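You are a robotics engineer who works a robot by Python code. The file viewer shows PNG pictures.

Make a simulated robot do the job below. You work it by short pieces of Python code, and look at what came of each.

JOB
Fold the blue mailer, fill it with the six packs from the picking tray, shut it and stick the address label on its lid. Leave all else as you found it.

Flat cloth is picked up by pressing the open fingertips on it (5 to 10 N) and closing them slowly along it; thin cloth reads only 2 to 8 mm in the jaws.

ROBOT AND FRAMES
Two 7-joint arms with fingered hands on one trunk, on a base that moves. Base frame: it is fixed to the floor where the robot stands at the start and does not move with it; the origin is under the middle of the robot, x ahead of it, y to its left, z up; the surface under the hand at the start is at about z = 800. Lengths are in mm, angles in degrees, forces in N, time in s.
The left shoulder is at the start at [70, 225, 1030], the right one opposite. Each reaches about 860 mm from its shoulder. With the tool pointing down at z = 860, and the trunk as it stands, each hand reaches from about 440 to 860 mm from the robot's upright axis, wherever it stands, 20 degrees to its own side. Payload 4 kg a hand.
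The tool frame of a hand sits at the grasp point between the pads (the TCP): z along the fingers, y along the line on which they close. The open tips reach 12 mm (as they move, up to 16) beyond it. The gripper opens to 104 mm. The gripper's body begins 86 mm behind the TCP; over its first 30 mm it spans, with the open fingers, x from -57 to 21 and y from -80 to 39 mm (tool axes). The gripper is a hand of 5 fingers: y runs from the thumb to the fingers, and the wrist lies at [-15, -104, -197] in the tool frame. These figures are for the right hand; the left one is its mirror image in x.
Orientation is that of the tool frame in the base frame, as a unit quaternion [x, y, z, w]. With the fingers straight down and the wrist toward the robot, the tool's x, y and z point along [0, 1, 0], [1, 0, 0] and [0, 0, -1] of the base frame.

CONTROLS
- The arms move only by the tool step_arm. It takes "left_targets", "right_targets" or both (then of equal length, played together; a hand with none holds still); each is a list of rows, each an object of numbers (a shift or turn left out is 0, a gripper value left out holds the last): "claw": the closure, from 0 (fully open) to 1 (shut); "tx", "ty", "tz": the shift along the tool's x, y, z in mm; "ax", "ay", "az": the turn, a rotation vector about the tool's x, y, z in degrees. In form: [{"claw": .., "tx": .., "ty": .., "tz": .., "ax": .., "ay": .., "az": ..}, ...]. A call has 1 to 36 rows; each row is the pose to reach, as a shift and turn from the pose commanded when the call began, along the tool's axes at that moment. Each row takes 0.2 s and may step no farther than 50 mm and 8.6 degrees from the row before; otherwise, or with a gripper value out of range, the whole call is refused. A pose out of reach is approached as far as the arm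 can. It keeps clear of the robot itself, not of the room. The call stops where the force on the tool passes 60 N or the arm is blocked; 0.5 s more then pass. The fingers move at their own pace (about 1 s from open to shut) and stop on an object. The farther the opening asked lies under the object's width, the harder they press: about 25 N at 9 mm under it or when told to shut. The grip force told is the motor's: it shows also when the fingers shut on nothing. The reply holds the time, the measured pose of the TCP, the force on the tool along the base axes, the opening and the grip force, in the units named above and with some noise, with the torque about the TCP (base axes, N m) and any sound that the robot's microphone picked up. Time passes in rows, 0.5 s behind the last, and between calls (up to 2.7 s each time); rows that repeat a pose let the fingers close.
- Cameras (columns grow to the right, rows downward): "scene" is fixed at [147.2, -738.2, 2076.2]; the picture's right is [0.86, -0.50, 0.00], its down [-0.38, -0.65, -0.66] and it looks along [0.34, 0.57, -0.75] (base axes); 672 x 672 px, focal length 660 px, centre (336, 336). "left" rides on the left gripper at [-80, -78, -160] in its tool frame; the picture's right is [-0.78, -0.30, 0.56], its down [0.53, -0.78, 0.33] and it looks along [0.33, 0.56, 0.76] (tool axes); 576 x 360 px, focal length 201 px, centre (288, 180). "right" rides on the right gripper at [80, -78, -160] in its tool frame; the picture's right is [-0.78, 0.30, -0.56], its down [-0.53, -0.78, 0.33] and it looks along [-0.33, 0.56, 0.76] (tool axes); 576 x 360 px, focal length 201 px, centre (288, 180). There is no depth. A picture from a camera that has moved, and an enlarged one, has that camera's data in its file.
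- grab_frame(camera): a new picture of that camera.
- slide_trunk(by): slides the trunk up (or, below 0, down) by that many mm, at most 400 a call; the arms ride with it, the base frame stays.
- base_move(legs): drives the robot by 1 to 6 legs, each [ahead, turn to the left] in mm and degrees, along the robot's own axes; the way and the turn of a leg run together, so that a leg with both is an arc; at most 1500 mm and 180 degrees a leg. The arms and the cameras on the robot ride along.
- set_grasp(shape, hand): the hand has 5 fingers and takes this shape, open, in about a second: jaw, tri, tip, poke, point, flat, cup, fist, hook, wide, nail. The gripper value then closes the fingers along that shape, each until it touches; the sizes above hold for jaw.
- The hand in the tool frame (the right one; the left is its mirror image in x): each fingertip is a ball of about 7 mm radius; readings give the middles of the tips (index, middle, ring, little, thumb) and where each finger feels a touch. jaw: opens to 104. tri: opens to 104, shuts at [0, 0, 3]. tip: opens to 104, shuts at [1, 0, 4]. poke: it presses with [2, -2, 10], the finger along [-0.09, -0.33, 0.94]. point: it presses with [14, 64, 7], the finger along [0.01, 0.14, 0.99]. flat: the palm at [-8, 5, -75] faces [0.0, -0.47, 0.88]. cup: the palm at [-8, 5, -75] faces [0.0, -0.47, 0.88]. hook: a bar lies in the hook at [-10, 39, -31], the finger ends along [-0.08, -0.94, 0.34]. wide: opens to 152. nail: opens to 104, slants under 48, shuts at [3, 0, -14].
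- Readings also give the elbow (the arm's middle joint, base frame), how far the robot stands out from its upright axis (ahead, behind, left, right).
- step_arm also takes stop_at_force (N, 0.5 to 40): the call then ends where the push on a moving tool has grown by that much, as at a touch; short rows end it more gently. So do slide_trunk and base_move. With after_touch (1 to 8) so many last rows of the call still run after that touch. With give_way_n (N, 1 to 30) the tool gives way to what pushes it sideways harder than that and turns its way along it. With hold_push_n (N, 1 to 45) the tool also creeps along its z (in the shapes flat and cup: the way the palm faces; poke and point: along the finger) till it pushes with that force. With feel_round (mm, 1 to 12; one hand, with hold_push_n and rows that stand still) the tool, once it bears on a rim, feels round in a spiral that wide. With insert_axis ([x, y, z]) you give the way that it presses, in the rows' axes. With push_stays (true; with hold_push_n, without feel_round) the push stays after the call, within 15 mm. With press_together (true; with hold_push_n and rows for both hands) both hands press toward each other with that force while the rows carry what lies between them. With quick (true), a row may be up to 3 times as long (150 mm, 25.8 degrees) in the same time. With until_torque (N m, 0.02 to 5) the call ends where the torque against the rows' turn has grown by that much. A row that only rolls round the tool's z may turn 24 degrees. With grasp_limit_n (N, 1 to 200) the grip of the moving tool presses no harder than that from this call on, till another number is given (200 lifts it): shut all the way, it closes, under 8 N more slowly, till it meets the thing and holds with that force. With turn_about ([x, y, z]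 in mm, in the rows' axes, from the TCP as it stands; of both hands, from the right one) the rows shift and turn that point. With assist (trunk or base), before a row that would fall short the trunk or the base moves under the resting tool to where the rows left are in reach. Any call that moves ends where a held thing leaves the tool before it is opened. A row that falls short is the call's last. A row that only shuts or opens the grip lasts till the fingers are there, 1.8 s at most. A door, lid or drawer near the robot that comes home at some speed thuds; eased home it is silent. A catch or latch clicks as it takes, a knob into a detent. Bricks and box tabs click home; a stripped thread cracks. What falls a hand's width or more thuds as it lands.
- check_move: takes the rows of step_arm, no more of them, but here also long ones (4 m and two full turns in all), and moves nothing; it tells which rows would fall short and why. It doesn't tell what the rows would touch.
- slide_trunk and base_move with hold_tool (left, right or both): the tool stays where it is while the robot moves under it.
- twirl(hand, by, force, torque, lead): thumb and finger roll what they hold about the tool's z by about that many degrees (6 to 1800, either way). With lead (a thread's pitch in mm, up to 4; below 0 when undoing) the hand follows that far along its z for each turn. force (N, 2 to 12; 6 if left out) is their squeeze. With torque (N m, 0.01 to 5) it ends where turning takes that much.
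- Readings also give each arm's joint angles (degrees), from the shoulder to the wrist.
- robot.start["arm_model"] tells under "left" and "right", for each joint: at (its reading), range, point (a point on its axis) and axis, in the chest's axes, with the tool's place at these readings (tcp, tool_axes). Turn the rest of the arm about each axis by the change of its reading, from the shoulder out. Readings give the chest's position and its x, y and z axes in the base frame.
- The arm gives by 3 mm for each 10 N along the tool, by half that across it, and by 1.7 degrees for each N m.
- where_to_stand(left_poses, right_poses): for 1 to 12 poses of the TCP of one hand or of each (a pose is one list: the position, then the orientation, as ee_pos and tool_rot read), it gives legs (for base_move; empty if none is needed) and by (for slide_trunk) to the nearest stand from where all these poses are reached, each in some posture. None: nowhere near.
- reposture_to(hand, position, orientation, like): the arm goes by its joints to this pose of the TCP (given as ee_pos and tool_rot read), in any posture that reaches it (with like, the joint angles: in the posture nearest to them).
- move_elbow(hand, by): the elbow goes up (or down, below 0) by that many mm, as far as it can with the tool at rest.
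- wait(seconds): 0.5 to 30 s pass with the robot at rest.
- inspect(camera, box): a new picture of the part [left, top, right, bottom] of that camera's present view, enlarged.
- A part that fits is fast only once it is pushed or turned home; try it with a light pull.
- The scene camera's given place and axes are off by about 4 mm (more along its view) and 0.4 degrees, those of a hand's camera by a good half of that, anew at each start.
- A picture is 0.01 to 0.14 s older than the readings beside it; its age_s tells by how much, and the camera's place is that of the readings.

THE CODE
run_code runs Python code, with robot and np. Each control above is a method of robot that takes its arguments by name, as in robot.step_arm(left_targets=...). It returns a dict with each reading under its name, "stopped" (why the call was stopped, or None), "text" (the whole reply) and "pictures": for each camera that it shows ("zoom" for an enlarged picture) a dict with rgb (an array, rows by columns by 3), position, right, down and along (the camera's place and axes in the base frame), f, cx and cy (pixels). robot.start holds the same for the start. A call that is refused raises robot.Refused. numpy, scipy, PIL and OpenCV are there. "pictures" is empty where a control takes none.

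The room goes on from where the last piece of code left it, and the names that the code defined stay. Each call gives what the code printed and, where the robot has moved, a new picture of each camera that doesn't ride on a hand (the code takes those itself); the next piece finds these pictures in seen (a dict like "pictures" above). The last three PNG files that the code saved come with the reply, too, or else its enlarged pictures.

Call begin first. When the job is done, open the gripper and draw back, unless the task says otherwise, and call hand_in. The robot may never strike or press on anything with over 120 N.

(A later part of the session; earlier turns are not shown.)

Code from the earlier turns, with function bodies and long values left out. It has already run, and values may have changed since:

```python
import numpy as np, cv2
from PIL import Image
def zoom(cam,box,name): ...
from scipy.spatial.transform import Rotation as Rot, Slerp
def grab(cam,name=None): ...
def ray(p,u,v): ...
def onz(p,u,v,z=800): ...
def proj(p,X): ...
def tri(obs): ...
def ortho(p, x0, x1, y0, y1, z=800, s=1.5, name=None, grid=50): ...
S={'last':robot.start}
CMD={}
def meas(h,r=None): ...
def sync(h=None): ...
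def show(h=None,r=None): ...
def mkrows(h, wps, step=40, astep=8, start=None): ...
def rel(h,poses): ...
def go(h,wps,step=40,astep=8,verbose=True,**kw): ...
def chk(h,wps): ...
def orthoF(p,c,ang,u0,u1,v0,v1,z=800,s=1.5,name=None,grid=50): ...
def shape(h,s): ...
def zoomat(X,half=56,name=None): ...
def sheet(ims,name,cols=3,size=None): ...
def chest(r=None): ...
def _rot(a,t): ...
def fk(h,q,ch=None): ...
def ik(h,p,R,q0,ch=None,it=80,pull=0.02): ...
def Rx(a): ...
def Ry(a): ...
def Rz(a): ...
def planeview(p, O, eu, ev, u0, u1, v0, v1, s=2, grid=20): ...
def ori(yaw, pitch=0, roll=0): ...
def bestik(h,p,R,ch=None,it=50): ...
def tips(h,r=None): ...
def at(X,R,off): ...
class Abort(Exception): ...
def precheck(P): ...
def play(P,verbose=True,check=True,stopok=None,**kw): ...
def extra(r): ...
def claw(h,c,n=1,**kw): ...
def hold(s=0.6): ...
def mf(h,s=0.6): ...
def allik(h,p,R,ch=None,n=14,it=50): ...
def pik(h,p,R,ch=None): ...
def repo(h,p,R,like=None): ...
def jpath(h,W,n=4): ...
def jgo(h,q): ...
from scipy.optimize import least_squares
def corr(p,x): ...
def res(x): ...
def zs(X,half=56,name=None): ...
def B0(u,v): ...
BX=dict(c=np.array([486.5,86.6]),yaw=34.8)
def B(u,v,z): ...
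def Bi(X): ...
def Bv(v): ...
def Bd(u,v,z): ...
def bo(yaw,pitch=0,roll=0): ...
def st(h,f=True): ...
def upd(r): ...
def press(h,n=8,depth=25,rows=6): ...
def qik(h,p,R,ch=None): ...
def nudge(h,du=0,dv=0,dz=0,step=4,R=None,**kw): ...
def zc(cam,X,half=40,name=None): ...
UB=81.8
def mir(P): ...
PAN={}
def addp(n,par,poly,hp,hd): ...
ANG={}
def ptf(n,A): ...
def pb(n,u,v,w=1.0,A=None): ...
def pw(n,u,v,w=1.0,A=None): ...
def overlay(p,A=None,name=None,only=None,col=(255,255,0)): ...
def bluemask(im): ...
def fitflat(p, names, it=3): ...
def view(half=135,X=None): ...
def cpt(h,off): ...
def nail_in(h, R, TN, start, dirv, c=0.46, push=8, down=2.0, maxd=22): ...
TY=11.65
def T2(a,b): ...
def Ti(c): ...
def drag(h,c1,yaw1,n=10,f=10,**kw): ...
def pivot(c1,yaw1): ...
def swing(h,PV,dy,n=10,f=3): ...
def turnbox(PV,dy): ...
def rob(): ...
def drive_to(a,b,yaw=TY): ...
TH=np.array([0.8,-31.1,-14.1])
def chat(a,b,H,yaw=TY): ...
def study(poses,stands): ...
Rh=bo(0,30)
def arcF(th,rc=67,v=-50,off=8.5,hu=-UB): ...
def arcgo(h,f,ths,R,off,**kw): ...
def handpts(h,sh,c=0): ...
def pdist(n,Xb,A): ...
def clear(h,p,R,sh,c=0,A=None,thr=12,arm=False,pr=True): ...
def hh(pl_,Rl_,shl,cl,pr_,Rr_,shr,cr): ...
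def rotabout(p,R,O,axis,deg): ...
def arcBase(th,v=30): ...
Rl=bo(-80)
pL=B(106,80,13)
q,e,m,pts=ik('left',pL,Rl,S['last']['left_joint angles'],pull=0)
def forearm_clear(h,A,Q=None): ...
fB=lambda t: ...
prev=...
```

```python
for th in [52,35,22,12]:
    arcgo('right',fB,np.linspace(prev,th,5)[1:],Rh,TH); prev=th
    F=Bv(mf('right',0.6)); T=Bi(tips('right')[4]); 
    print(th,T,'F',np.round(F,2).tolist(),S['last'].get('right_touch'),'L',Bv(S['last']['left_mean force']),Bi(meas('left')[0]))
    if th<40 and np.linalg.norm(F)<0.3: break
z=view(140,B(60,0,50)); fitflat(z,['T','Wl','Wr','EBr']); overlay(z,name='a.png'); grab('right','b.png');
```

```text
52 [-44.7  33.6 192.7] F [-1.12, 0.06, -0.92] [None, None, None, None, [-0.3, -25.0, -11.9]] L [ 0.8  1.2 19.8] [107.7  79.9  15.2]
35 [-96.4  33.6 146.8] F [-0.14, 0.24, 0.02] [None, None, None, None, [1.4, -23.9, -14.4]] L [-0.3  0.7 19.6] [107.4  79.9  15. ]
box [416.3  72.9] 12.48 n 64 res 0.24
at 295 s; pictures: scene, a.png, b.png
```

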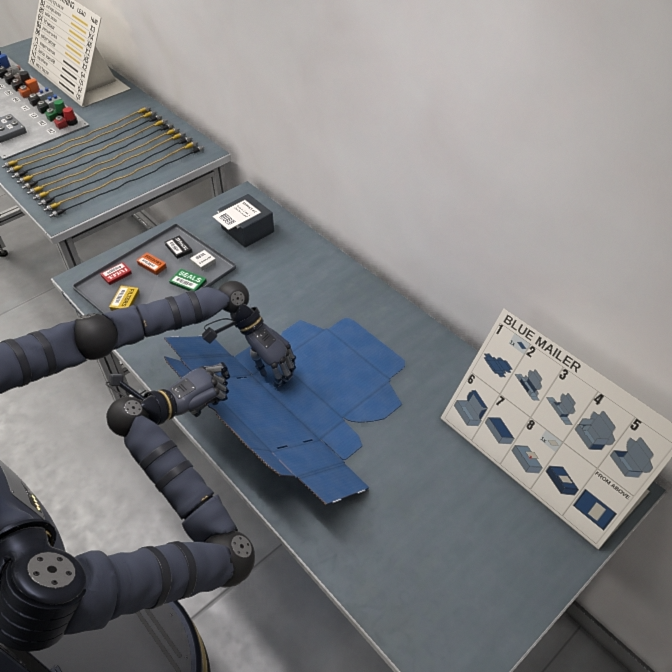

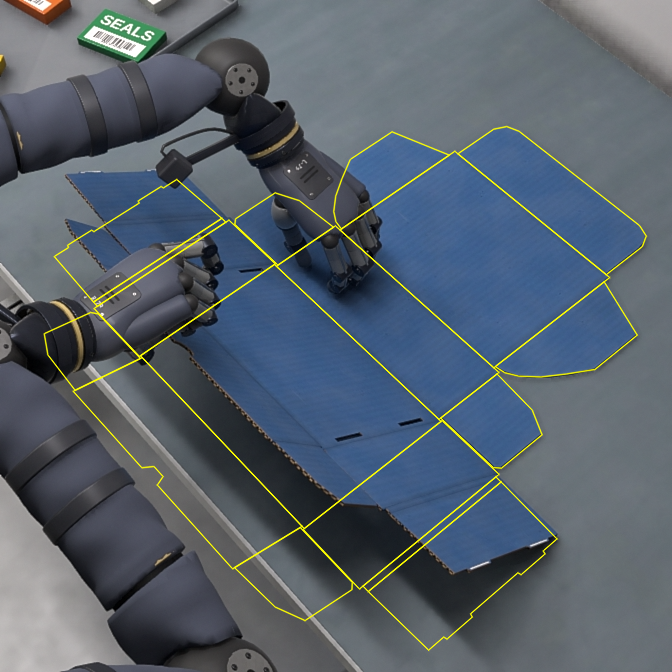

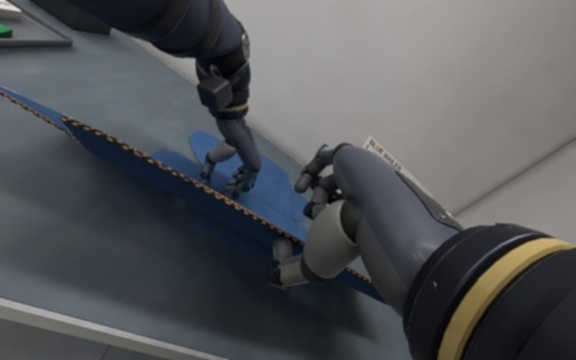

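```python
def ptf(n,A):
    p=PAN[n]
    if p['par'] is None:
        Ri=_rot(np.array([0,1.,0]),np.radians(A.get('tilt',0))); hp=np.array([UB,0,1.]); return Ri,hp-Ri@hp
    R0,t0=ptf(p['par'],A); Ri=_rot(p['hd'],np.radians(A.get(n,0)))
    return R0@Ri,R0@(p['hp']-Ri@p['hp'])+t0
nudge('right',du=-15,dz=-10,step=6); st('right')
nudge('right',du=-30,dz=-10,step=15); st('right'); sync('right')
z=view(140,B(0,0,60)); overlay(z,{'tilt':34,'B':34,'F':14},'a.png'); p=grab('right'); overlay(p,{'tilt':34,'B':34,'F':14},'b.png');
```

```text
R tcp [-76.7  33.1 138.7] idx [-57.7  33.9 165.4] mid [-103.3   24.   177.1] thb [-111.1   34.   136. ] F [-0.3  0.4  0.2] touch [None, None, None, None, [0.8, -24.6, -16.4]]
R tcp [-109.    35.   130.3] idx [-89.9  35.8 157. ] mid [-135.5   25.9  168.7] thb [-143.3   37.4  126.3] F [ 0.3  0.7 -0.1] touch None
at 298 s; pictures: scene, a.png, b.png
```

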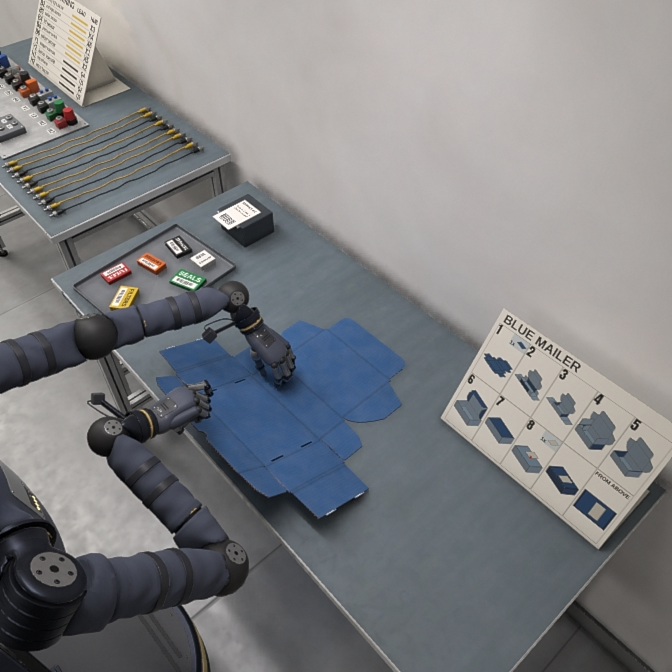

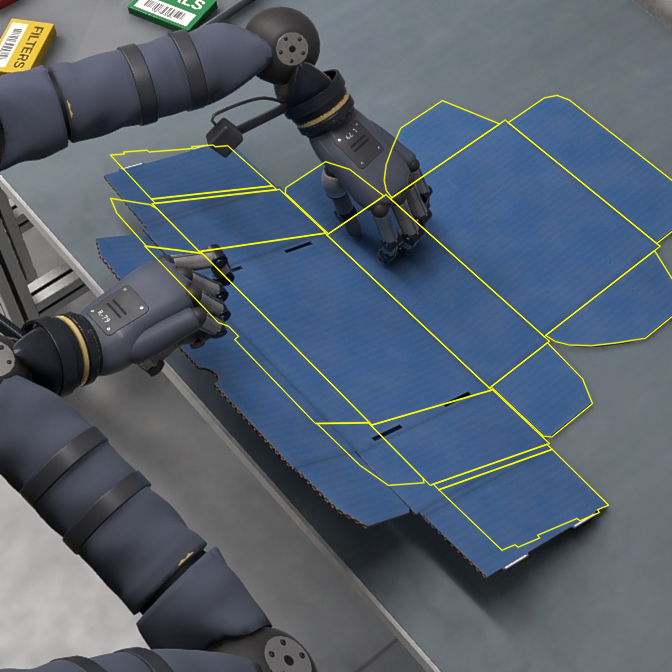

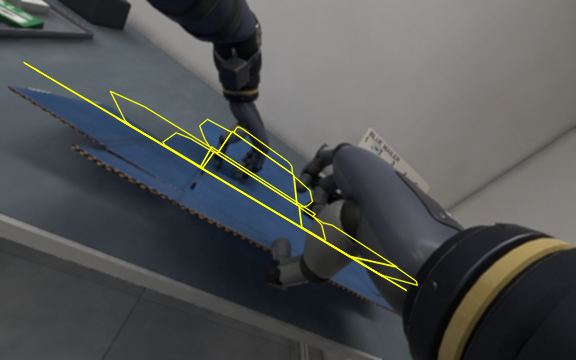

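```python
def fitang(obs,free,A=None,pose=False):
    # obs: list of (picture, panel, u, v, (px,py))
    A=dict(ANG,**(A or {})); c0=BX['c'].copy(); y0=BX['yaw']
    def setx(x):
        for k,n in enumerate(free): A[n]=x[k]
        if pose: BX['c']=c0+x[-3:-1]; BX['yaw']=y0+x[-1]
    def f(x):
        setx(x); o=[]
        for p,n,u,v,uv in obs:
            X=pw(n,u,v,1.0,A); o+=list((proj(p,X)-uv)*np.linalg.norm(X-p['position'])/p['f'])
        return np.array(o)
    s=least_squares(f,np.r_[[A.get(n,0) for n in free],[0,0,0] if pose else []].astype(float)); r_=f(s.x)
    print({n:round(float(A[n]),1) for n in free},'res',np.round(r_,1),BX['c'],round(BX['yaw'],2)); return A
A=fitang([(z,'Ir',-76,-285.8,(486,576)),(z,'Il',-76,285.8,(105,175)),(z,'EFr',-141,-200.5,(367,526)),(z,'EFl',-141,200.5,(96,240))],['tilt','F'])
go('right',[(at(B(-200,-45,100),Rh,TH),Rh)],verbose=False)
sync('left'); nudge('left',dz=30,step=8); sync('left')
Rl=bo(-90)
go('left',[(B(60,60,90),bo(-85),0.05),(B(5,50,80),Rl,0.05)],verbose=False); sync('left')
go('left',[(B(5,50,22),Rl,0.05)],step=8,verbose=False)
press('left',25)
z=view(150,B(80,0,40)); fitflat(z,['Il','Ir','Sl','Sr']); overlay(z,{'B':20},'a.png');
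```

```text
{'tilt': 24.3, 'F': 6.1} res [ 3.5 -1.8 -1.3  2.6  0.3  1.5 -0.3 -1.3] [416.3  72.9] 12.48
L p [501.9 175.4 819.7] F [-0.2 -0.2  0.4] w 33.0 g 0.1 J [69, 9, -58, 29, 90, -71, -71]
  STOP: stopped in row 4 (left hand): the held thing left the tool; the commanded pose is now the measured one
  > stopped in row 4 (left hand): the held thing left the tool; the commanded pose is now the measured one
Traceback (most recent call last):
  File "code51", line 16, in <module>
    sync('left'); nudge('left',dz=30,step=8); sync('left')
                  ~~~~~^^^^^^^^^^^^^^^^^^^^^
  File "code29", line 2, in nudge
    return go(h,[(CMD[h][0]+Bd(du,dv,dz),R)],step=step,verbose=False,check=False,**kw)
  File "code5", line 70, in go
    return play({h:mkrows(h,wps,step,astep)},verbose=verbose,**kw)
  File "code15", line 29, in play
    extra(r); raise Abort('stopped or short')
              ^^^^^^^^^^^^^^^^^^^^^^^^^^^^^^^
Abort: stopped or short
at 301 s; pictures: scene
```

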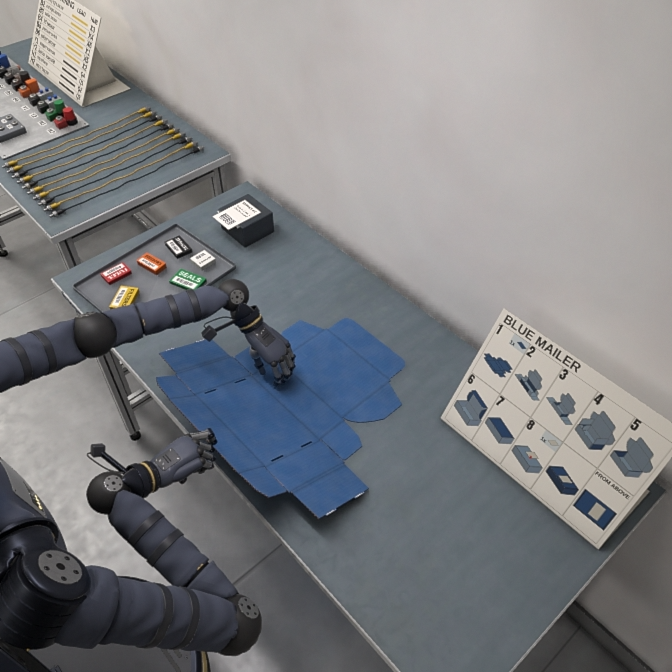

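```python
def lift(h,dz=25,du=0,dv=0,step=8):
    sync(h); tgt=CMD[h][0]+Bd(du,dv,dz); R_=CMD[h][1]
    for i in range(3):
        r=go(h,[(tgt,R_)],step=step,verbose=False,check=False,stopok=True)
        if not r['stopped']: break
        if 'held thing' not in r['stopped']: raise Abort(r['stopped'])
    sync(h)
lift('left',25)
Rl=bo(-90)
go('left',[(B(60,60,90),bo(-85),0.05),(B(5,50,80),Rl,0.05)],verbose=False); sync('left')
go('left',[(B(5,50,22),Rl,0.05)],step=8,verbose=False)
press('left',25)
z=view(150,B(80,0,40)); fitflat(z,['Il','Ir','Sl','Sr']); overlay(z,{'B':20},'a.png');
```

```text
L tcp [ 6.8 46.5 13.2] idx [ 0.3 -9.6 11.3] mid [17.5 -9.3 10.7] thb [  7.6 103.4   9.2] F [-2.2  7.1 25.9] touch [None, [8.6, 58.5, 11.6], None, None, [-1.5, -60.1, 8.3]]
box [414.9  73.2] 12.48 n 36 res 0.1
at 309 s; pictures: scene, a.png
```

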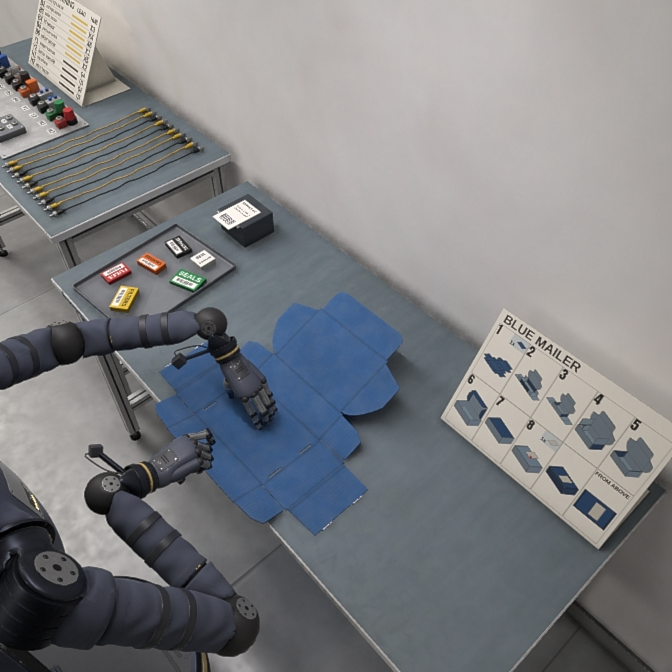

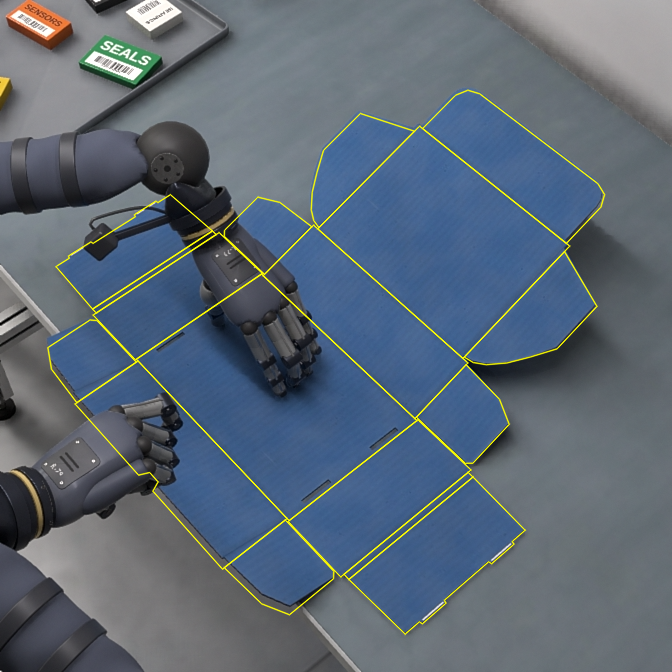

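```python
ANG['B']=20; ANG['F']=12
def overlay(p,A=None,name=None,only=None,col=(255,255,0)):
    A=dict(ANG,**(A or {}))
    im=np.ascontiguousarray(p['rgb'].copy())
    for n,q in PAN.items():
        if only and n not in only: continue
        X=np.array([pw(n,u,v,1.0,A) for u,v in q['poly']])
        for a,b in zip(X,np.roll(X,-1,0)):
            if min((a-p['position'])@p['along'],(b-p['position'])@p['along'])<15: continue
            uv=np.round((proj(p,[a,b])-0.5)*16).astype(int)
            cv2.line(im,tuple(uv[0].tolist()),tuple(uv[1].tolist()),col,1,cv2.LINE_AA,4)
    if name: Image.fromarray(im).save(name)
    return im
sync('right')
fF=lambda t:arcF(t,65,-48)
for th in [60,90,120,135]:
    pr_=at(fF(th),Rh,TH); print(th,hh(*meas('left'),'jaw',0.05,pr_,Rh,'nail',0.55),end=' '); clear('right',pr_,Rh,'nail',0.55,{'F':th},thr=8)
go('right',[(at(B(-185,-48,30),Rh,TH),Rh),(at(B(-185,-48,-2),Rh,TH),Rh)],verbose=False); sync('right')
go('right',[(at(B(-147,-48,-2),Rh,TH),Rh)],step=12,verbose=False); st('right')
prev=6
def probe(h,f,th,R_,off,k,n=5,**kw):
    global prev
    arcgo(h,f,np.linspace(prev,th,n)[1:],R_,off,**kw); prev=th
    F=Bv(mf(h,0.6)); o='left' if h=='right' else 'right'
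    print(th,Bi(tips(h)[k]),'F',np.round(F,1),'|F|',round(float(np.linalg.norm(F)),1),[i for i,t in enumerate(S['last'].get(h+'_touch') or []) if t],'other',Bv(S['last'][o+'_mean force']),Bi(meas(o)[0]))
    return F
for th in [40,70,95,115]: probe('right',fF,th,Rh,TH,4)
z=view(110,B(0,0,30)); overlay(z,{'F':112},'a.png');
```

```text
60 (64.6, 'palm', 'idxM') [('F', 'thbD', -0.5)]
90 (50.4, 'palm', 'idxM') [('F', 'thbD', -0.5)]
120 (38.1, 'midP', 'idxD') [('F', 'thbD', -0.5)]
135 (28.8, 'midP', 'idxD') [('F', 'thbD', -0.5)]
R tcp [-113.7  -48.4   -0.8] idx [-94.7 -47.7  25.9] mid [-140.3  -57.5   37.6] thb [-148.1  -45.9   -4.7] F [-0.1 -0.   0.1] touch None
40 [-138.2  -47.    32.9] F [-1.9 -1.1 -4.1] |F| 4.7 [4] other [-3.1  8.2 25.4] [ 7.7 46.  12.3]
70 [-112.4  -46.    56.3] F [-3.4 -1.7 -3.1] |F| 4.9 [4] other [-1.5  6.9 24.4] [ 6.6 46.6 11.9]
95 [-84.8 -46.2  65.3] F [-4.   0.3 -1.5] |F| 4.3 [4] other [-1.5  6.8 24.2] [ 6.6 46.6 12. ]
115 [-63.6 -45.5  64.5] F [-4.  -0.6  0.2] |F| 4.0 [4] other [-0.2  5.7 23.9] [ 6.6 46.4 12.1]
at 322 s; pictures: scene, a.png
```

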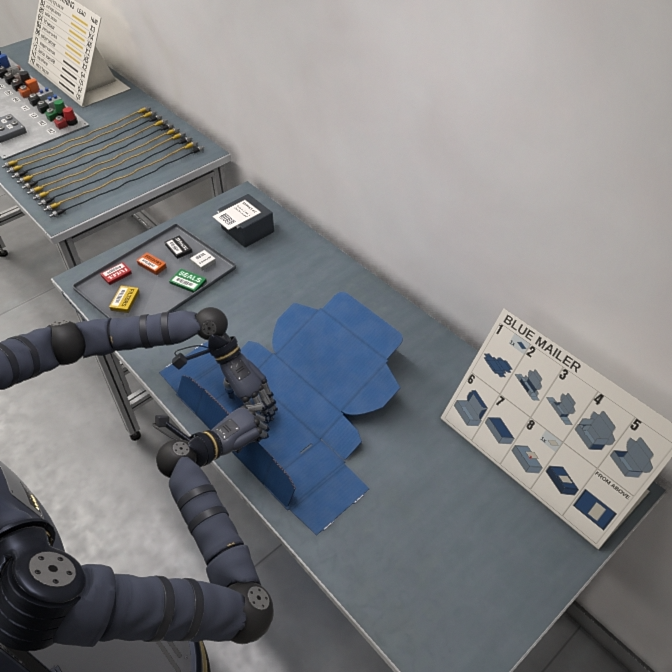

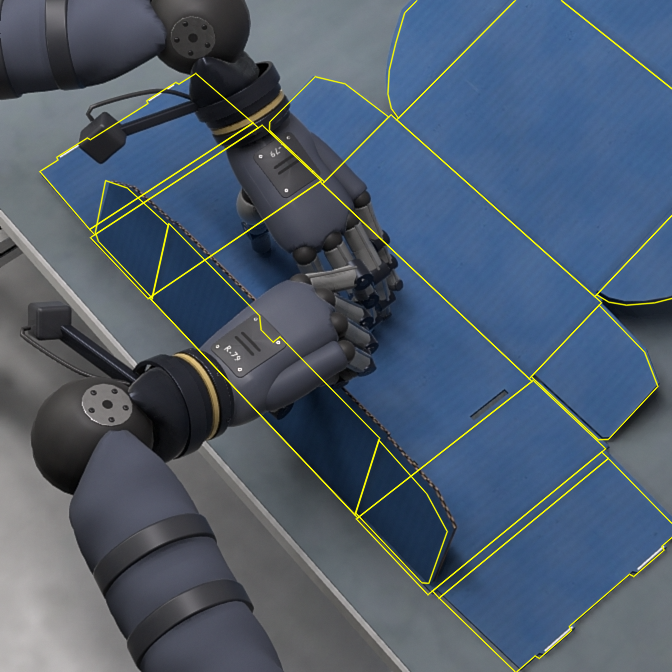

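```python
def dial(p,n,uv,key,angs,A=None,im=None,name=None,col=(255,255,0)):
    im=np.ascontiguousarray(p['rgb'].copy()) if im is None else im
    for a in angs:
        q=proj(p,pw(n,uv[0],uv[1],1.0,dict(ANG,**(A or {}),**{key:a})))-0.5
        cv2.circle(im,(int(round(q[0]*16)),int(round(q[1]*16))),24,col,-1,cv2.LINE_AA,4); cv2.putText(im,str(a),(int(q[0])+4,int(q[1])-4),0,0.38,col,1,cv2.LINE_AA)
    if name: Image.fromarray(im).save(name)
    return im
for th in [100,88,76,64]: probe('right',fF,th,Rh,TH,4,n=3)
z=view(45,B(-82,-150,50)); im=dial(z,'EFr',(-141,-200.5),'F',range(60,121,10)); dial(z,'F',(-158.6,-123),'F',range(60,121,10),im=im,name='a.png');
```

```text
100 [-80.1 -47.   65.4] F [-2.   0.2  0.4] |F| 2.0 [4] other [-1.4  5.8 24.3] [ 6.7 46.3 12.1]
88 [-93.4 -48.4  63.6] F [-0.4 -0.   0. ] |F| 0.4 [] other [-1.1  6.  24.5] [ 8.6 45.1 12. ]
76 [-106.8  -46.5   58.3] F [-0.2  0.   0.2] |F| 0.3 [] other [-1.6  5.9 24.5] [ 8.5 45.3 12. ]
64 [-119.6  -47.3   52.7] F [-0.3 -0.3 -0.3] |F| 0.5 [] other [-1.7  5.9 24.5] [ 8.6 45.5 12.3]
at 332 s; pictures: scene, a.png
```

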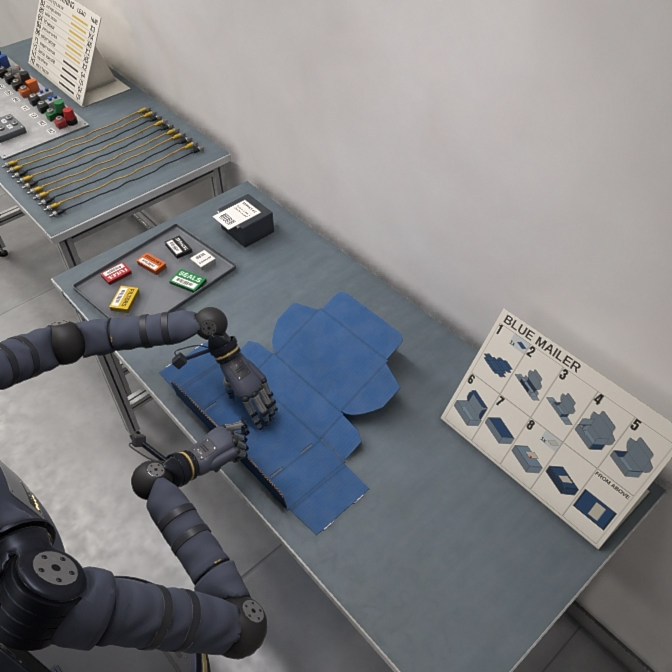

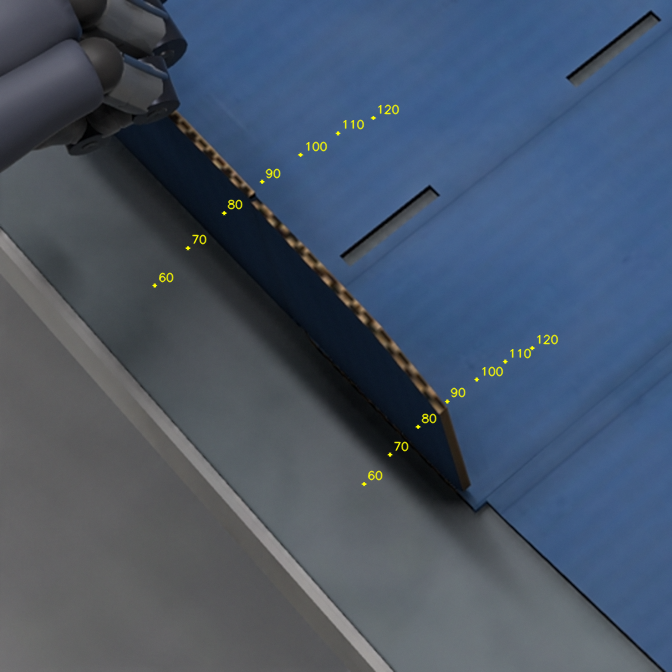

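```python
ANG['F']=87
def segdist(P,poly):
    a=poly;b=np.roll(poly,-1,0);d=b-a
    t=np.clip(((P[:,None]-a)*d).sum(-1)/(d*d).sum(-1),0,1)
    D=np.linalg.norm(P[:,None]-(a+t[...,None]*d),axis=2).min(1)
    c=((a[:,1]>P[:,1:2])!=(b[:,1]>P[:,1:2]))&(P[:,0:1]<d[:,0]*(P[:,1:2]-a[:,1])/np.where(d[:,1]==0,1e-9,d[:,1])+a[:,0])
    return np.where(c.sum(1)%2==1,0,D)
def pdist(n,Xb,A):
    R_,t=ptf(n,A); L=(Xb-t)@R_
    return np.hypot(segdist(L[:,:2],PAN[n]['poly']),L[:,2]-1)-1
def mindist(Xb,Rr,A,names):
    d=Xb[:,2]-Rr
    for n in names: d=np.minimum(d,pdist(n,Xb,A)-Rr)
    return d
FI=np.array([12.7,96.6,-24.5]); FM=np.array([-11.3,106,-19.9])
def arcB(th,rc,v,off=8.5):
    a=np.radians(th); return B(UB+rc*np.cos(a)+off*np.sin(a),v,1+rc*np.sin(a)-off*np.cos(a))
Pf,Rf,Nf=handpts('right','flat',0); mask=np.array([n not in('idxD',) for n in Nf])
def score(th,rc,v,y,pi,ro):
    R_=bo(y,pi,ro); p=at(arcB(th,rc,v),R_,FI); d=mindist(Bi(p+R_.apply(Pf)),Rf,dict(ANG,B=th),['B','L','Wr','EBr','Sr','Ir','T'])
    i=np.where(mask)[0][d[mask].argmin()]; return round(float(d[i]),1),Nf[i]
for th,rc in [(18,105),(45,90),(70,75),(95,70),(116,70)]:
    out=[]
    for y in [95,105,115,125]:
        b=max(((score(th,rc,-100,y,pi,ro),pi,ro) for pi in [0,10,20,28] for ro in [-60,-45,-30,-15,0,15,30,45,60]),key=lambda t:t[0][0]); out.append((y,b))
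    print(th,out)
```

```text
18 [(95, ((-7.9, 'ringD'), 10, -30)), (105, ((-7.0, 'idxM'), 0, -60)), (115, ((-5.8, 'thbD'), 28, 15)), (125, ((-3.0, 'thbD'), 28, 15))]
45 [(95, ((2.9, 'idxM'), 28, 15)), (105, ((0.2, 'thbD'), 28, 15)), (115, ((3.2, 'thbD'), 28, 0)), (125, ((6.2, 'thbD'), 28, 30))]
70 [(95, ((3.8, 'idxM'), 20, 15)), (105, ((7.4, 'thbD'), 28, 45)), (115, ((10.3, 'thbD'), 20, 45)), (125, ((10.6, 'midD'), 20, 30))]
95 [(95, ((5.3, 'thbD'), 28, 45)), (105, ((9.0, 'midD'), 0, 45)), (115, ((10.2, 'thbD'), 10, 30)), (125, ((10.8, 'midD'), 10, 15))]
116 [(95, ((6.4, 'thbD'), 0, 30)), (105, ((7.5, 'midD'), 20, 30)), (115, ((9.8, 'midD'), 10, 15)), (125, ((11.1, 'idxM'), 10, 0))]
at 332 s; pictures: none, as the robot has not moved
```

```python
def fo(yaw,down=0,roll=0,h='right'):
    # flat hand: fingers along yaw (box frame), sloping down; roll>0 lifts the thumb side
    R_=bo(yaw,28-down); f=R_.apply([0,0.883,0.469])
    return Rot.from_rotvec(f*np.radians(roll)*(1 if h=='right' else -1))*R_
print(fo(0,0,30).apply([1,0,0]))
def score(th,rc,v,y,e,ro):
    R_=fo(y,e,ro); p=at(arcB(th,rc,v),R_,FI); d=mindist(Bi(p+R_.apply(Pf)),Rf,dict(ANG,B=th),['B','L','Wr','EBr','Sr','Ir','T'])
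    i=np.where(mask)[0][d[mask].argmin()]; return round(float(d[i]),1),Nf[i]
for th,rc in [(16,160),(16,200),(30,120),(45,90),(70,75),(95,70),(116,70)]:
    out=[]
    for y in [90,100,110,120]:
        b=max(((score(th,rc,-100,y,e,ro),e,ro) for e in [-5,0,10,20] for ro in [-30,-15,0,15,30,45,60,80,100]),key=lambda t:t[0][0]); out.append((y,b))
    print(th,rc,out)
```

```text
[-0.2  0.8  0.5]
16 160 [(90, ((-7.6, 'midM'), 20, 0)), (100, ((-8.2, 'midM'), 20, -15)), (110, ((-5.2, 'palm'), -5, 0)), (120, ((-1.8, 'palm'), -5, 0))]
16 200 [(90, ((-5.5, 'thbP'), 0, 30)), (100, ((-2.6, 'thbD'), -5, 0)), (110, ((-0.1, 'thbD'), -5, 0)), (120, ((2.2, 'idxM'), -5, 0))]
30 120 [(90, ((-0.2, 'palm'), -5, 30)), (100, ((-3.4, 'thbP'), 0, 45)), (110, ((0.3, 'palm'), -5, -15)), (120, ((2.2, 'thbD'), -5, 0))]
45 90 [(90, ((1.8, 'litD'), -5, 45)), (100, ((4.0, 'idxM'), -5, 30)), (110, ((2.3, 'thbD'), -5, 15)), (120, ((6.2, 'idxM'), -5, 0))]
70 75 [(90, ((2.3, 'idxM'), 0, 60)), (100, ((3.4, 'idxM'), 10, 30)), (110, ((2.5, 'thbD'), 20, 0)), (120, ((7.1, 'thbD'), -5, -30))]
95 70 [(90, ((2.6, 'idxM'), 20, 15)), (100, ((3.4, 'thbD'), 20, -15)), (110, ((5.7, 'litD'), 0, 60)), (120, ((8.3, 'thbD'), 0, 30))]
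116 70 [(90, ((3.8, 'idxM'), 20, -30)), (100, ((4.0, 'thbD'), 20, 45)), (110, ((5.7, 'thbD'), 0, 30)), (120, ((9.8, 'idxM'), 10, 15))]
at 332 s; pictures: none, as the robot has not moved
```

```python
KEY=np.array([[10,185,-150,110,0,5],[18,180,-150,110,0,5],[30,160,-125,112,0,5],[45,120,-105,115,0,5],[70,85,-100,118,3,10],[95,70,-100,118,5,20],[120,68,-100,118,8,20]])
def poseB(th,off=8.5):
    rc,v,y,e,ro=[np.interp(th,KEY[:,0],KEY[:,i]) for i in range(1,6)]; R_=fo(y,e,ro); return at(arcB(th,rc,v,off),R_,FI),R_
pL=B(-15,-25,13); RL=bo(-15)
for th in [18,24,30,45,60,80,100,118]:
    print(th,end=' '); clear('right',*poseB(th),'flat',0,{'B':th},thr=8)
clear('left',pL,RL,'jaw',0.55,{'B':120},thr=20)
poses=[('right',)+poseB(t) for t in [18,45,95,118]]+[('left',pL,RL)]
study(poses,[(-310,-20,1100),(-310,-100,1100),(-310,-150,1100,30),(-330,-200,1100,35),(-310,-200,1030,35),(-310,-250,1100,45)])
```

```text
18 [('Wr', 'idxP', -0.7)]
24 [('Wr', 'thbD', -0.7)]
30 [('L', 'idxD', 4.1), ('Wr', 'thbD', -7.1)]
45 [('L', 'idxD', -0.0), ('Wr', 'thbD', -6.2)]
60 [('L', 'idxD', -0.0), ('Wr', 'thbD', -5.6)]
80 [('B', 'idxD', 0.2), ('L', 'idxD', -0.0), ('Wr', 'thbD', 1.8)]
100 [('B', 'idxD', -0.0), ('L', 'idxD', 3.0), ('EBr', 'thbD', 6.3), ('Wr', 'thbD', 6.8)]
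118 [('B', 'idxD', 0.0), ('L', 'idxD', 4.0)]
[('base', 'idxD', -0.6), ('F', 'thenar', 18.4), ('B', 'midP', 2.9), ('L', 'palm', -7.3), ('T', 'wrist', 13.3), ('table', 'idxD', 1.4)]
(-310, -20, 1100) [-148, -67, -4, 8, 20]
(-310, -100, 1100) [-135, -63, 6, 14, 11]
(-310, -150, 1100, 30) [-68, 12, 21, 25, 22]
(-330, -200, 1100, 35) [-70, 5, 22, 27, 29]
(-310, -200, 1030, 35) [-38, 18, 29, 29, 23]
(-310, -250, 1100, 45) [-23, 26, 32, 38, 34]
at 332 s; pictures: none, as the robot has not moved
```

```python
from scipy.optimize import minimize
STAND=(-320,-210,1070,37); ch=chat(*STAND); sh=ch[0]+ch[1]@np.array([70,-225,0])
def costB(x,th,x0):
    rc,v,y,e,ro=x; R_=fo(y,e,ro); p=at(arcB(th,rc,v),R_,FI); A=dict(ANG,B=th)
    d=mindist(Bi(p+R_.apply(Pf)),Rf,A,['B','L','Wr','EBr','Sr','Ir','T'])
    c=(np.maximum(0,5-d[mask])**2).max()*3
    on=min(segdist(np.array([[UB+rc,v]]),PAN[n]['poly'])[0] for n in ['B','L','Wr']); on2=min(segdist(np.array([[UB+rc-6,v-10]]),PAN[n]['poly'])[0] for n in ['B','L','Wr'])
    c+=on**2+on2**2
    w=np.clip((th-10)/30,0.2,1)
    c+=w*(max(0,-v-108)/rc*8)**2+w*(max(0,(rc-77)/rc)*5)**2+(max(0,66-rc))**2
    wr=p+R_.apply([-15,-104,-197]); c+=max(0,np.linalg.norm(wr-sh)-600)**2*0.05
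    c+=((x-x0)**2*np.array([0.001,0.001,0.01,0.02,0.005])).sum()+max(0,y-118)**2*0.05
    return c
x=np.array([70,-100,116,8,15.]); K=[]
for th in [120,105,90,75,60,48,38,28,18]:
    s=minimize(costB,x,args=(th,x.copy()),method='Nelder-Mead',options=dict(maxfev=500,xatol=0.5,fatol=0.05,initial_simplex=x+np.vstack([np.zeros(5),np.diag([15,-15,-8,-5,-12])]))); x=s.x; K.append(np.r_[th,x]); print(th,x,round(s.fun,1))
KEY=np.array(K[::-1])
for th in [18,24,33,43,54,68,80,100,118]:
    print(th,end=' '); clear('right',*poseB(th),'flat',0,{'B':th},thr=5)
pL=B(-25,-25,13); RL=bo(-10,15); clear('left',pL,RL,'jaw',0.55,{'B':120},thr=20)
study([('right',)+poseB(t) for t in [18,45,95,118]]+[('left',pL,RL)],[STAND])
```

```text
120 [  70. -100.  116.    8.   15.] 0.0
105 [  70. -100.  116.    8.   15.] 0.0
90 [  71.2 -103.   115.8    8.    15.4] 0.0
75 [  73.3 -105.2  116.1    7.9   15.5] 0.0
60 [  75.5 -104.9  116.     8.    15.8] 0.0
48 [  79.  -106.2  115.     4.3   17.6] 0.7
38 [  88.9 -109.7  105.9   -5.2   23. ] 5.1
28 [  94.1 -101.6  104.2   -5.1   17.1] 14.0
18 [  94.  -126.7  105.7   -3.5    3.7] 44.5
18 [('EBr', 'thbD', 2.7), ('Wr', 'idxD', 0.0), ('table', 'wrist', 1.3)]
24 [('L', 'idxD', 0.0), ('EBr', 'thbD', 1.8), ('Wr', 'idxD', 0.9), ('table', 'wrist', 2.6)]
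33 [('L', 'idxD', -0.0), ('EBr', 'thbD', 3.6), ('Wr', 'idxD', 2.3)]
43 [('B', 'idxD', 2.3), ('L', 'idxD', 0.0), ('EBr', 'thbD', 4.7), ('Wr', 'idxD', 2.2)]
54 [('B', 'idxD', -0.0), ('L', 'idxD', 0.0), ('EBr', 'thbD', 4.9), ('Wr', 'idxD', 3.2)]
68 [('B', 'idxD', -0.0), ('L', 'idxD', 0.5), ('Wr', 'idxD', 4.2)]
80 [('B', 'idxD', 0.0), ('L', 'idxD', 1.2)]
100 [('B', 'idxD', -0.0), ('L', 'idxD', 2.5)]
118 [('B', 'idxD', 0.0), ('L', 'idxD', 2.7)]
[('base', 'thbD', -8.3), ('F', 'thenar', -4.7), ('B', 'midP', 16.6), ('L', 'midP', 15.7), ('table', 'thbD', -6.3)]
(-320, -210, 1070, 37) [29, 21, 30, 34, 16]
at 332 s; pictures: none, as the robot has not moved
```

```python
Pn,Rn,Nn=handpts('right','nail',0.55); mk=np.array([n!='thbD' for n in Nn])
CU,CV=203,-154
def AB(th,load=1.0):
    k=np.clip((th-18)/20,0,1)*load
    return dict(ANG,B=th,L=7*k,Wr=12*k)
def poseH(th,x):
    A=AB(th); X=pw('Wr',CU,CV,-7.5,A); R_=Rot.from_rotvec(Bd(0,-1,0)*np.radians(x[2]))*bo(x[0],x[1]); return at(X,R_,TH),R_,A
def costH(x,th,x0):
    p,R_,A=poseH(th,x); Xb=Bi(p+R_.apply(Pn))
    d=mindist(Xb,Rn,A,['B','L','Wr','EBr','Sr','Ir','F','EFr'])
    need=np.array([25 if n in('wrist','cam','camarm') else (3 if n=='thbP' else 9) for n in Nn])
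    c=(np.maximum(0,need-d)[mk]**2).max()+3*max(0,-d[~mk].min()-0.6)**2
    return c+((x-x0)**2*0.01).sum()+((x[0]-90)**2)*0.002+(x[1]-35)**2*0.004
x=np.array([85,35,10.]);K=[]
for th in [18,30,45,60,75,90,105,118]:
    s=minimize(costH,x,args=(th,x.copy()),method='Nelder-Mead',options=dict(maxfev=300,xatol=0.5,fatol=0.05,initial_simplex=x+np.vstack([np.zeros(3),np.eye(3)*10]))); x=s.x; K.append(np.r_[th,x])
    p,R_,A=poseH(th,x); print(th,x,round(s.fun,1),end=' '); clear('right',p,R_,'nail',0.55,A,thr=10)
KH=np.array(K)
def pH(th): return poseH(th,[np.interp(th,KH[:,0],KH[:,i]) for i in (1,2,3)])
for pL,RL in [(B(-25,-10,13),bo(-15)),(B(-22,0,13),bo(-35)),(B(-25,0,13),bo(-50,0,10))]:
    clear('left',pL,RL,'jaw',0.6,AB(118),thr=20); print(hh(pL,RL,'jaw',0.6,*pH(118)[:2],'nail',0.55))
study([('right',)+pH(t)[:2] for t in [18,45,75,95,118]]+[('left',B(-22,0,13),bo(-35))],[(-453,-20,1160),(-400,-20,1160),(-370,-20,1160),(-370,-20,1100),(-340,-20,1160)])
```

```text
18 [84.3 37.2 10.7] 0.2 [('Wr', 'thbD', -0.5)]
30 [80.  37.8 14.9] 0.6 [('Wr', 'thbD', -0.5)]
45 [80.1 38.  32.6] 3.5 [('Wr', 'thbD', -0.5)]
60 [79.6 37.4 47.7] 2.6 [('Wr', 'thbD', -0.5)]
75 [79.4 37.1 62.7] 2.5 [('Wr', 'thbD', -0.5)]
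90 [80.5 34.6 76.6] 3.4 [('Wr', 'thbD', -0.5)]
105 [88.7 17.6 86.5] 30.7 [('L', 'idxD', 7.3), ('Wr', 'thbP', -1.7)]
118 [107.   11.9  96.2] 85.6 [('Wr', 'thbP', -5.8)]
[('base', 'idxD', -0.7), ('F', 'thenar', 8.9), ('B', 'midP', 15.0), ('L', 'palm', 0.8), ('T', 'wrist', 10.2), ('table', 'idxD', 1.3)]
(36.3, 'palm', 'idxM')
[('base', 'idxD', -0.7), ('F', 'thenar', 16.7), ('B', 'ringP', 12.5), ('L', 'palm', -9.5), ('T', 'wrist', -7.7), ('table', 'idxD', 1.3)]
(36.5, 'palm', 'idxM')
[('base', 'idxD', -1.6), ('F', 'thenar', 12.8), ('B', 'litP', 18.2), ('L', 'palm', -4.5), ('T', 'wrist', -0.8), ('table', 'idxD', 0.4)]
(18.7, 'palm', 'idxP')
(-453, -20, 1160) [-95, -16, 8, 26, 41, 48]
(-400, -20, 1160) [-48, 42, 15, 29, 30, 37]
(-370, -20, 1160) [-21, 46, 18, 31, 25, 31]
(-370, -20, 1100) [12, 49, 15, 29, 18, 26]
(-340, -20, 1160) [25, 49, 20, 33, 20, 25]
at 332 s; pictures: none, as the robot has not moved
```

```python
KEY=np.array([[40,100,-105,108,2,18],[50,85,-105,112,4,17],[60,75,-104,115,8,15],[90,70,-102,116,8,15],[120,68,-100,116,8,15]],float)
pL=B(-27,-45,13); RL=bo(-10)
clear('left',pL,RL,'jaw',0.62,{'B':115,'L':2},thr=20)
for t in [18,45,75,88]: print(hh(pL,RL,'jaw',0.62,*pH(t)[:2],'nail',0.55))
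poses=[('right',)+pH(t)[:2] for t in [18,45,75,88]]+[('right',)+poseB(t) for t in [48,70,95,118]]+[('left',pL,RL),('left',pL+[0,0,110],RL)]
study(poses,[(-330,-130,1100,28),(-330,-170,1100,32),(-330,-200,1100,37),(-330,-200,1150,37),(-340,-250,1120,42)])
```

```text
[('base', 'idxD', -0.7), ('F', 'thenar', 6.7), ('L', 'palm', 12.9), ('table', 'idxD', 1.3)]
(165.0, 'midP', 'idxM')
(127.9, 'palm', 'idxP')
(71.4, 'palm', 'idxP')
(49.7, 'palm', 'idxP')
(-330, -130, 1100, 28) [47, 45, 27, 21, 11, 17, 21, 25, 25, 23]
(-330, -170, 1100, 32) [48, None, 25, 19, 17, 21, 25, 29, 26, 23]
(-330, -200, 1100, 37) [47, None, 22, 16, 21, 25, 29, 33, 28, 26]
(-330, -200, 1150, 37) [48, 7, 27, 22, 20, 25, 29, 34, 32, 26]
(-340, -250, 1120, 42) [49, None, 24, 19, 24, 27, 32, 36, 35, 32]
at 332 s; pictures: none, as the robot has not moved
```

```python
sync('right'); go('right',[(CMD['right'][0]+Bd(-10,0,50),None),(B(-60,-200,200),bo(20,20))],verbose=False)
lift('left',30); go('left',[(B(0,80,190),bo(-70))],verbose=False)
def drive(a,b,yaw=TY,H=None):
    r=upd(robot.base_move(legs=drive_to(a,b,yaw))); sync()
    if r['stopped']: print(r['stopped'])
    if H: r=upd(robot.slide_trunk(by=float(H-S['last']['chest position'][2]))); sync()
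    print('stand',Ti(rob()[0]),rob()[1],S['last']['chest position'][2]); show()
print(drive_to(-330,-130,28))
drive(-330,-130,28,1110)
z=view(150,B(80,0,40)); overlay(z,name='a.png');
```

```text
!! off left [ -2.5   0.  -15.3] 1.9
[[0, -42.44598109797144], [165.44954056287915, 0], [0, 58.14598109797143]]
stand [-333.1 -132.6] 28.8 1110.9
L p [463.1 214.4 939.4] F [0.1 0.2 0.2] w 95.3 g 0.1 J [70, 32, -54, 88, 84, -78, -22]
R p [548.3 -59.  946.3] F [ 0.8  0.6 -0.3] w 47.1 g 0.0 J [60, 67, -59, 130, 45, -56, 48]
at 346 s; pictures: scene, a.png
```

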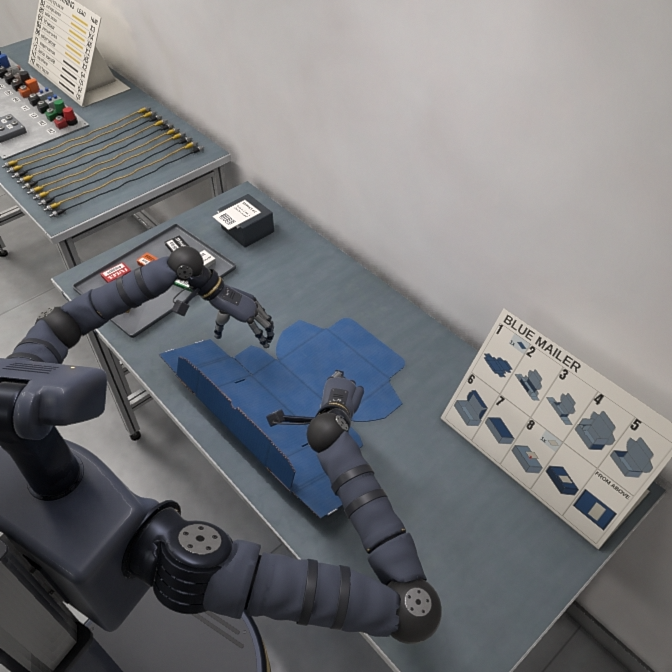

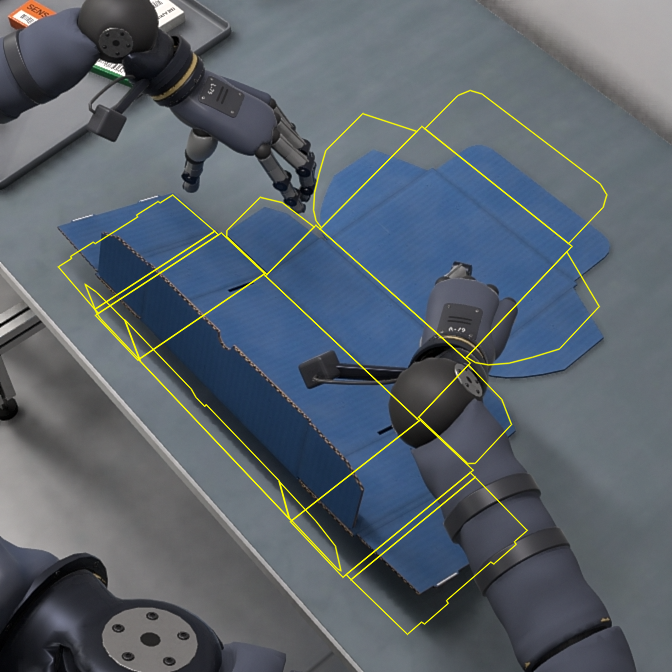

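```python
def goto(h,wps,**kw):
    # move, then correct what is left over in free air
    kw.setdefault('verbose',False); r=go(h,wps,**kw); tgt=CMD[h]
    for i in range(2):
        pm,Rm=meas(h)
        if np.linalg.norm(pm-tgt[0])<2.5: break
        sync(h); r=go(h,[tgt],verbose=False,check=False,step=10)
    return r
goto('right',[(B(150,-290,160),bo(70,25))])
goto('left',[(B(40,-30,170),RL,0.62)])
clear('left',B(40,-45,50),RL,'jaw',0.62,{'tilt':22,'B':22},thr=20)
goto('left',[(B(40,-45,60),RL,0.62)])
go('left',[(B(38,-45,17),RL),(B(-27,-45,17),RL)],step=7,verbose=False); st('left')
z=view(150,B(80,0,40)); fitflat(z,['Il','Ir','Sl','Sr']); overlay(z,name='a.png');
```

```text
[('base', 'thbD', 7.5)]
L tcp [-27.5 -41.6  18.3] idx [ -1.9 -51.8  14.7] mid [  1.3 -35.7  15. ] thb [-55.7 -36.3  15.8] F [-0.   0.2 -0. ] touch None
box [416.2  73.2] 12.93 n 40 res 0.28
at 358 s; pictures: scene, a.png
```

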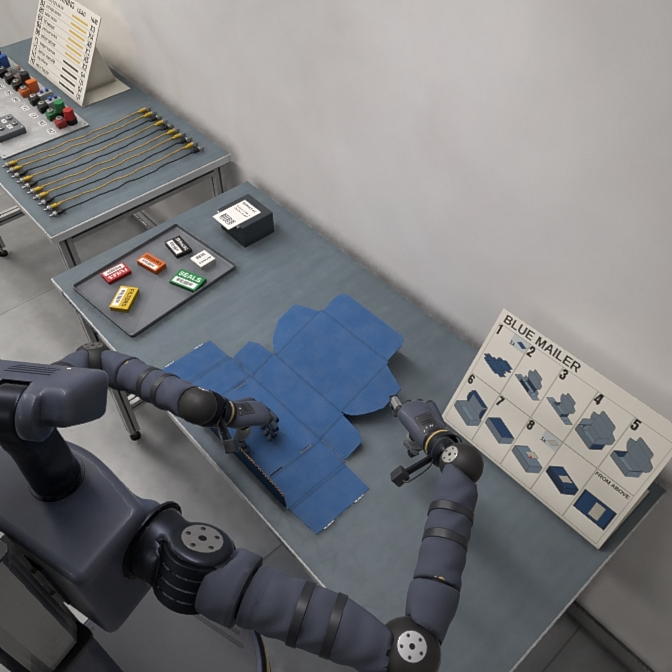

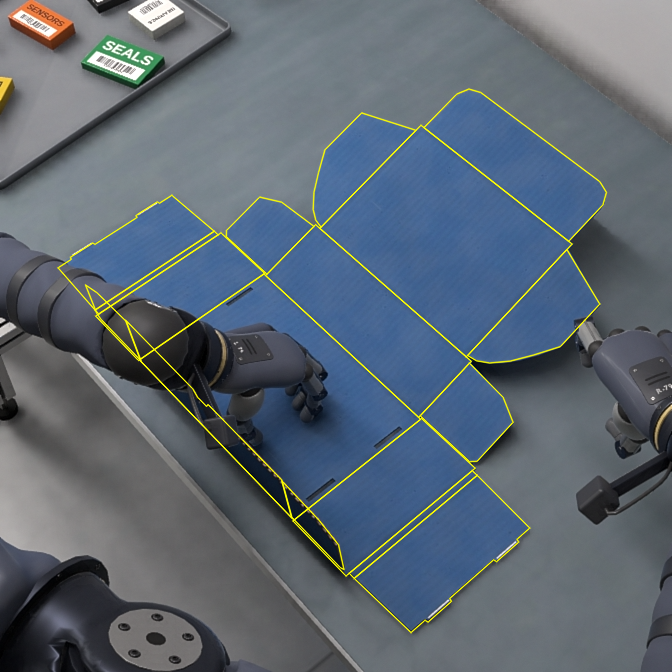

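```python
press('left',24)
p0,R0,_=pH(16); d=Bd(np.cos(np.radians(75)),np.sin(np.radians(75)),0)
ANG['B']=19.5
for s_ in [45,30,15,0]: clear('right',p0-d*s_,R0,'nail',0.55,thr=8)
goto('right',[(p0-d*50+[0,0,40],R0),(p0-d*45,R0)])
go('right',[(p0,R0)],step=10,verbose=False); st('right')
def sweep(h,f,a,b,n,**kw): return play({h:[(f(t)[0],f(t)[1],None) for t in np.linspace(a,b,n+1)[1:]]},verbose=False,**kw)
def rep(h):
    F=Bv(mf(h,0.6)); o='left' if h=='right' else 'right'
    print(h[0],Bi(meas(h)[0]),'F',np.round(F,1),'|F|',round(float(np.linalg.norm(F)),1),[i for i,t in enumerate(S['last'].get(h+'_touch') or []) if t],'| other',Bv(S['last'][o+'_mean force']),Bi(meas(o)[0])); return F
sweep('right',pH,16,35,5); rep('right')
sweep('right',pH,35,60,6); rep('right')
z=view(130,B(100,0,90)); overlay(z,AB(60),name='a.png'); grab('left','b.png');
```

```text
L tcp [-27.7 -42.3  15.2] idx [ -2.2 -51.5  11.5] mid [ -0.8 -36.4  11.4] thb [-56.5 -36.5  11.8] F [-1.5  2.5 24.8] touch [[-8.6, 27.8, 12.0], None, None, None, [-3.3, -32.0, 10.4]]
[]
[]
[('Wr', 'thbD', 6.1)]
[('Wr', 'thbP', 6.6)]
R tcp [ 203.2 -122.9   34.8] idx [ 198.4 -107.1   63.2] mid [ 202.6 -154.5   70.3] thb [ 200.4 -155.9   26.8] F [-0.1 -0.1 -0.2] touch None
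r [ 182.1 -123.    81.2] F [ 0.5 -0.6 -1.5] |F| 1.7 [4] | other [-1.8  1.4 22.5] [-27.3 -41.9  14.1]
r [ 137.9 -123.6  118.1] F [ 1.7  0.7 -1.1] |F| 2.1 [4] | other [-1.9  1.3 23. ] [-27.3 -41.9  14.1]
at 370 s; pictures: scene, a.png, b.png
```

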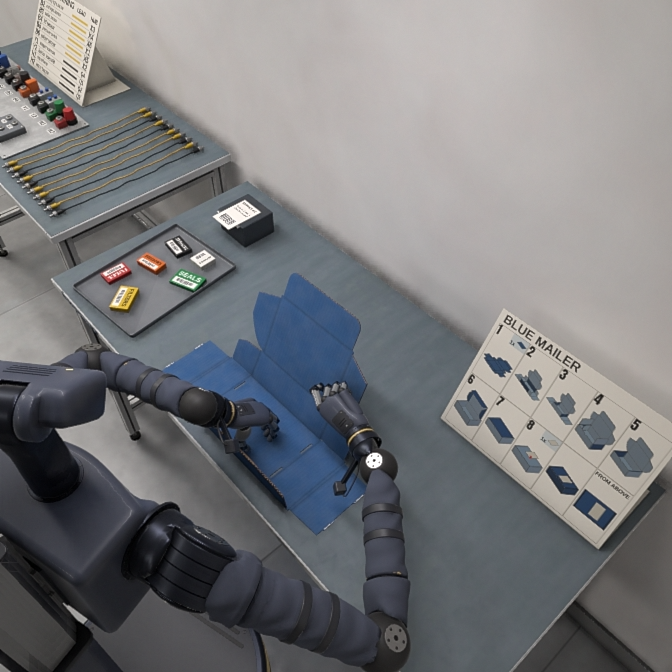

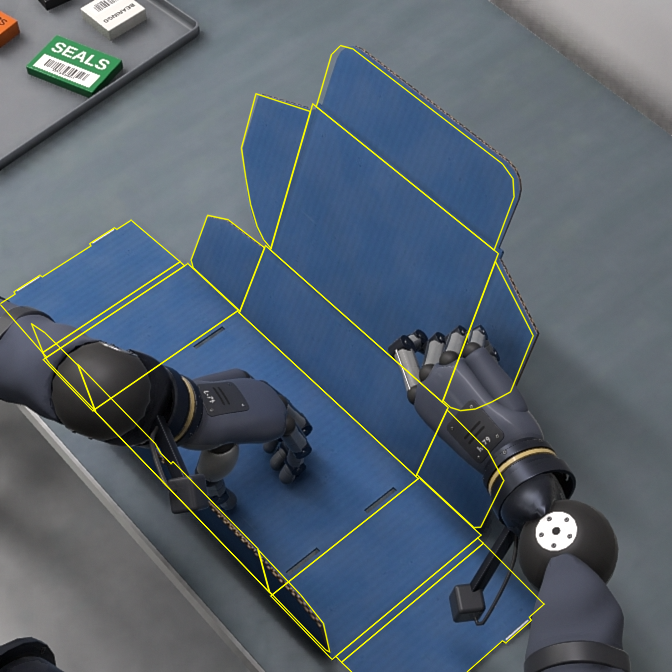

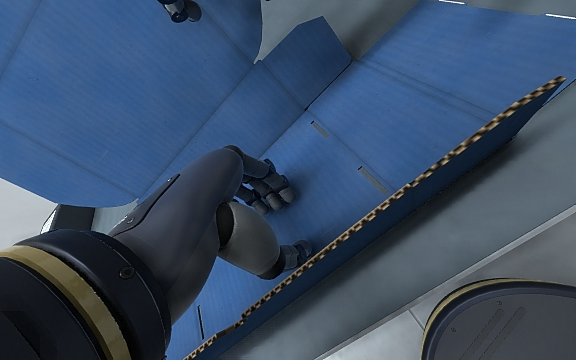

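```python
sweep('right',pH,60,90,7); rep('right')
sweep('right',pH,90,50,9); rep('right')
z=view(130,B(100,0,90)); overlay(z,{'B':60},name='a.png');
```

```text
r [  72.7 -122.6  129.3] F [ 1.7 -1.  -0.2] |F| 2.0 [4] | other [-1.6  1.3 22.7] [-27.3 -42.   14.1]
r [ 157.  -123.6  107.7] F [ 0.3 -0.   0.4] |F| 0.5 [4] | other [-1.3  0.9 22.4] [-27.4 -41.9  14.1]
at 375 s; pictures: scene, a.png
```

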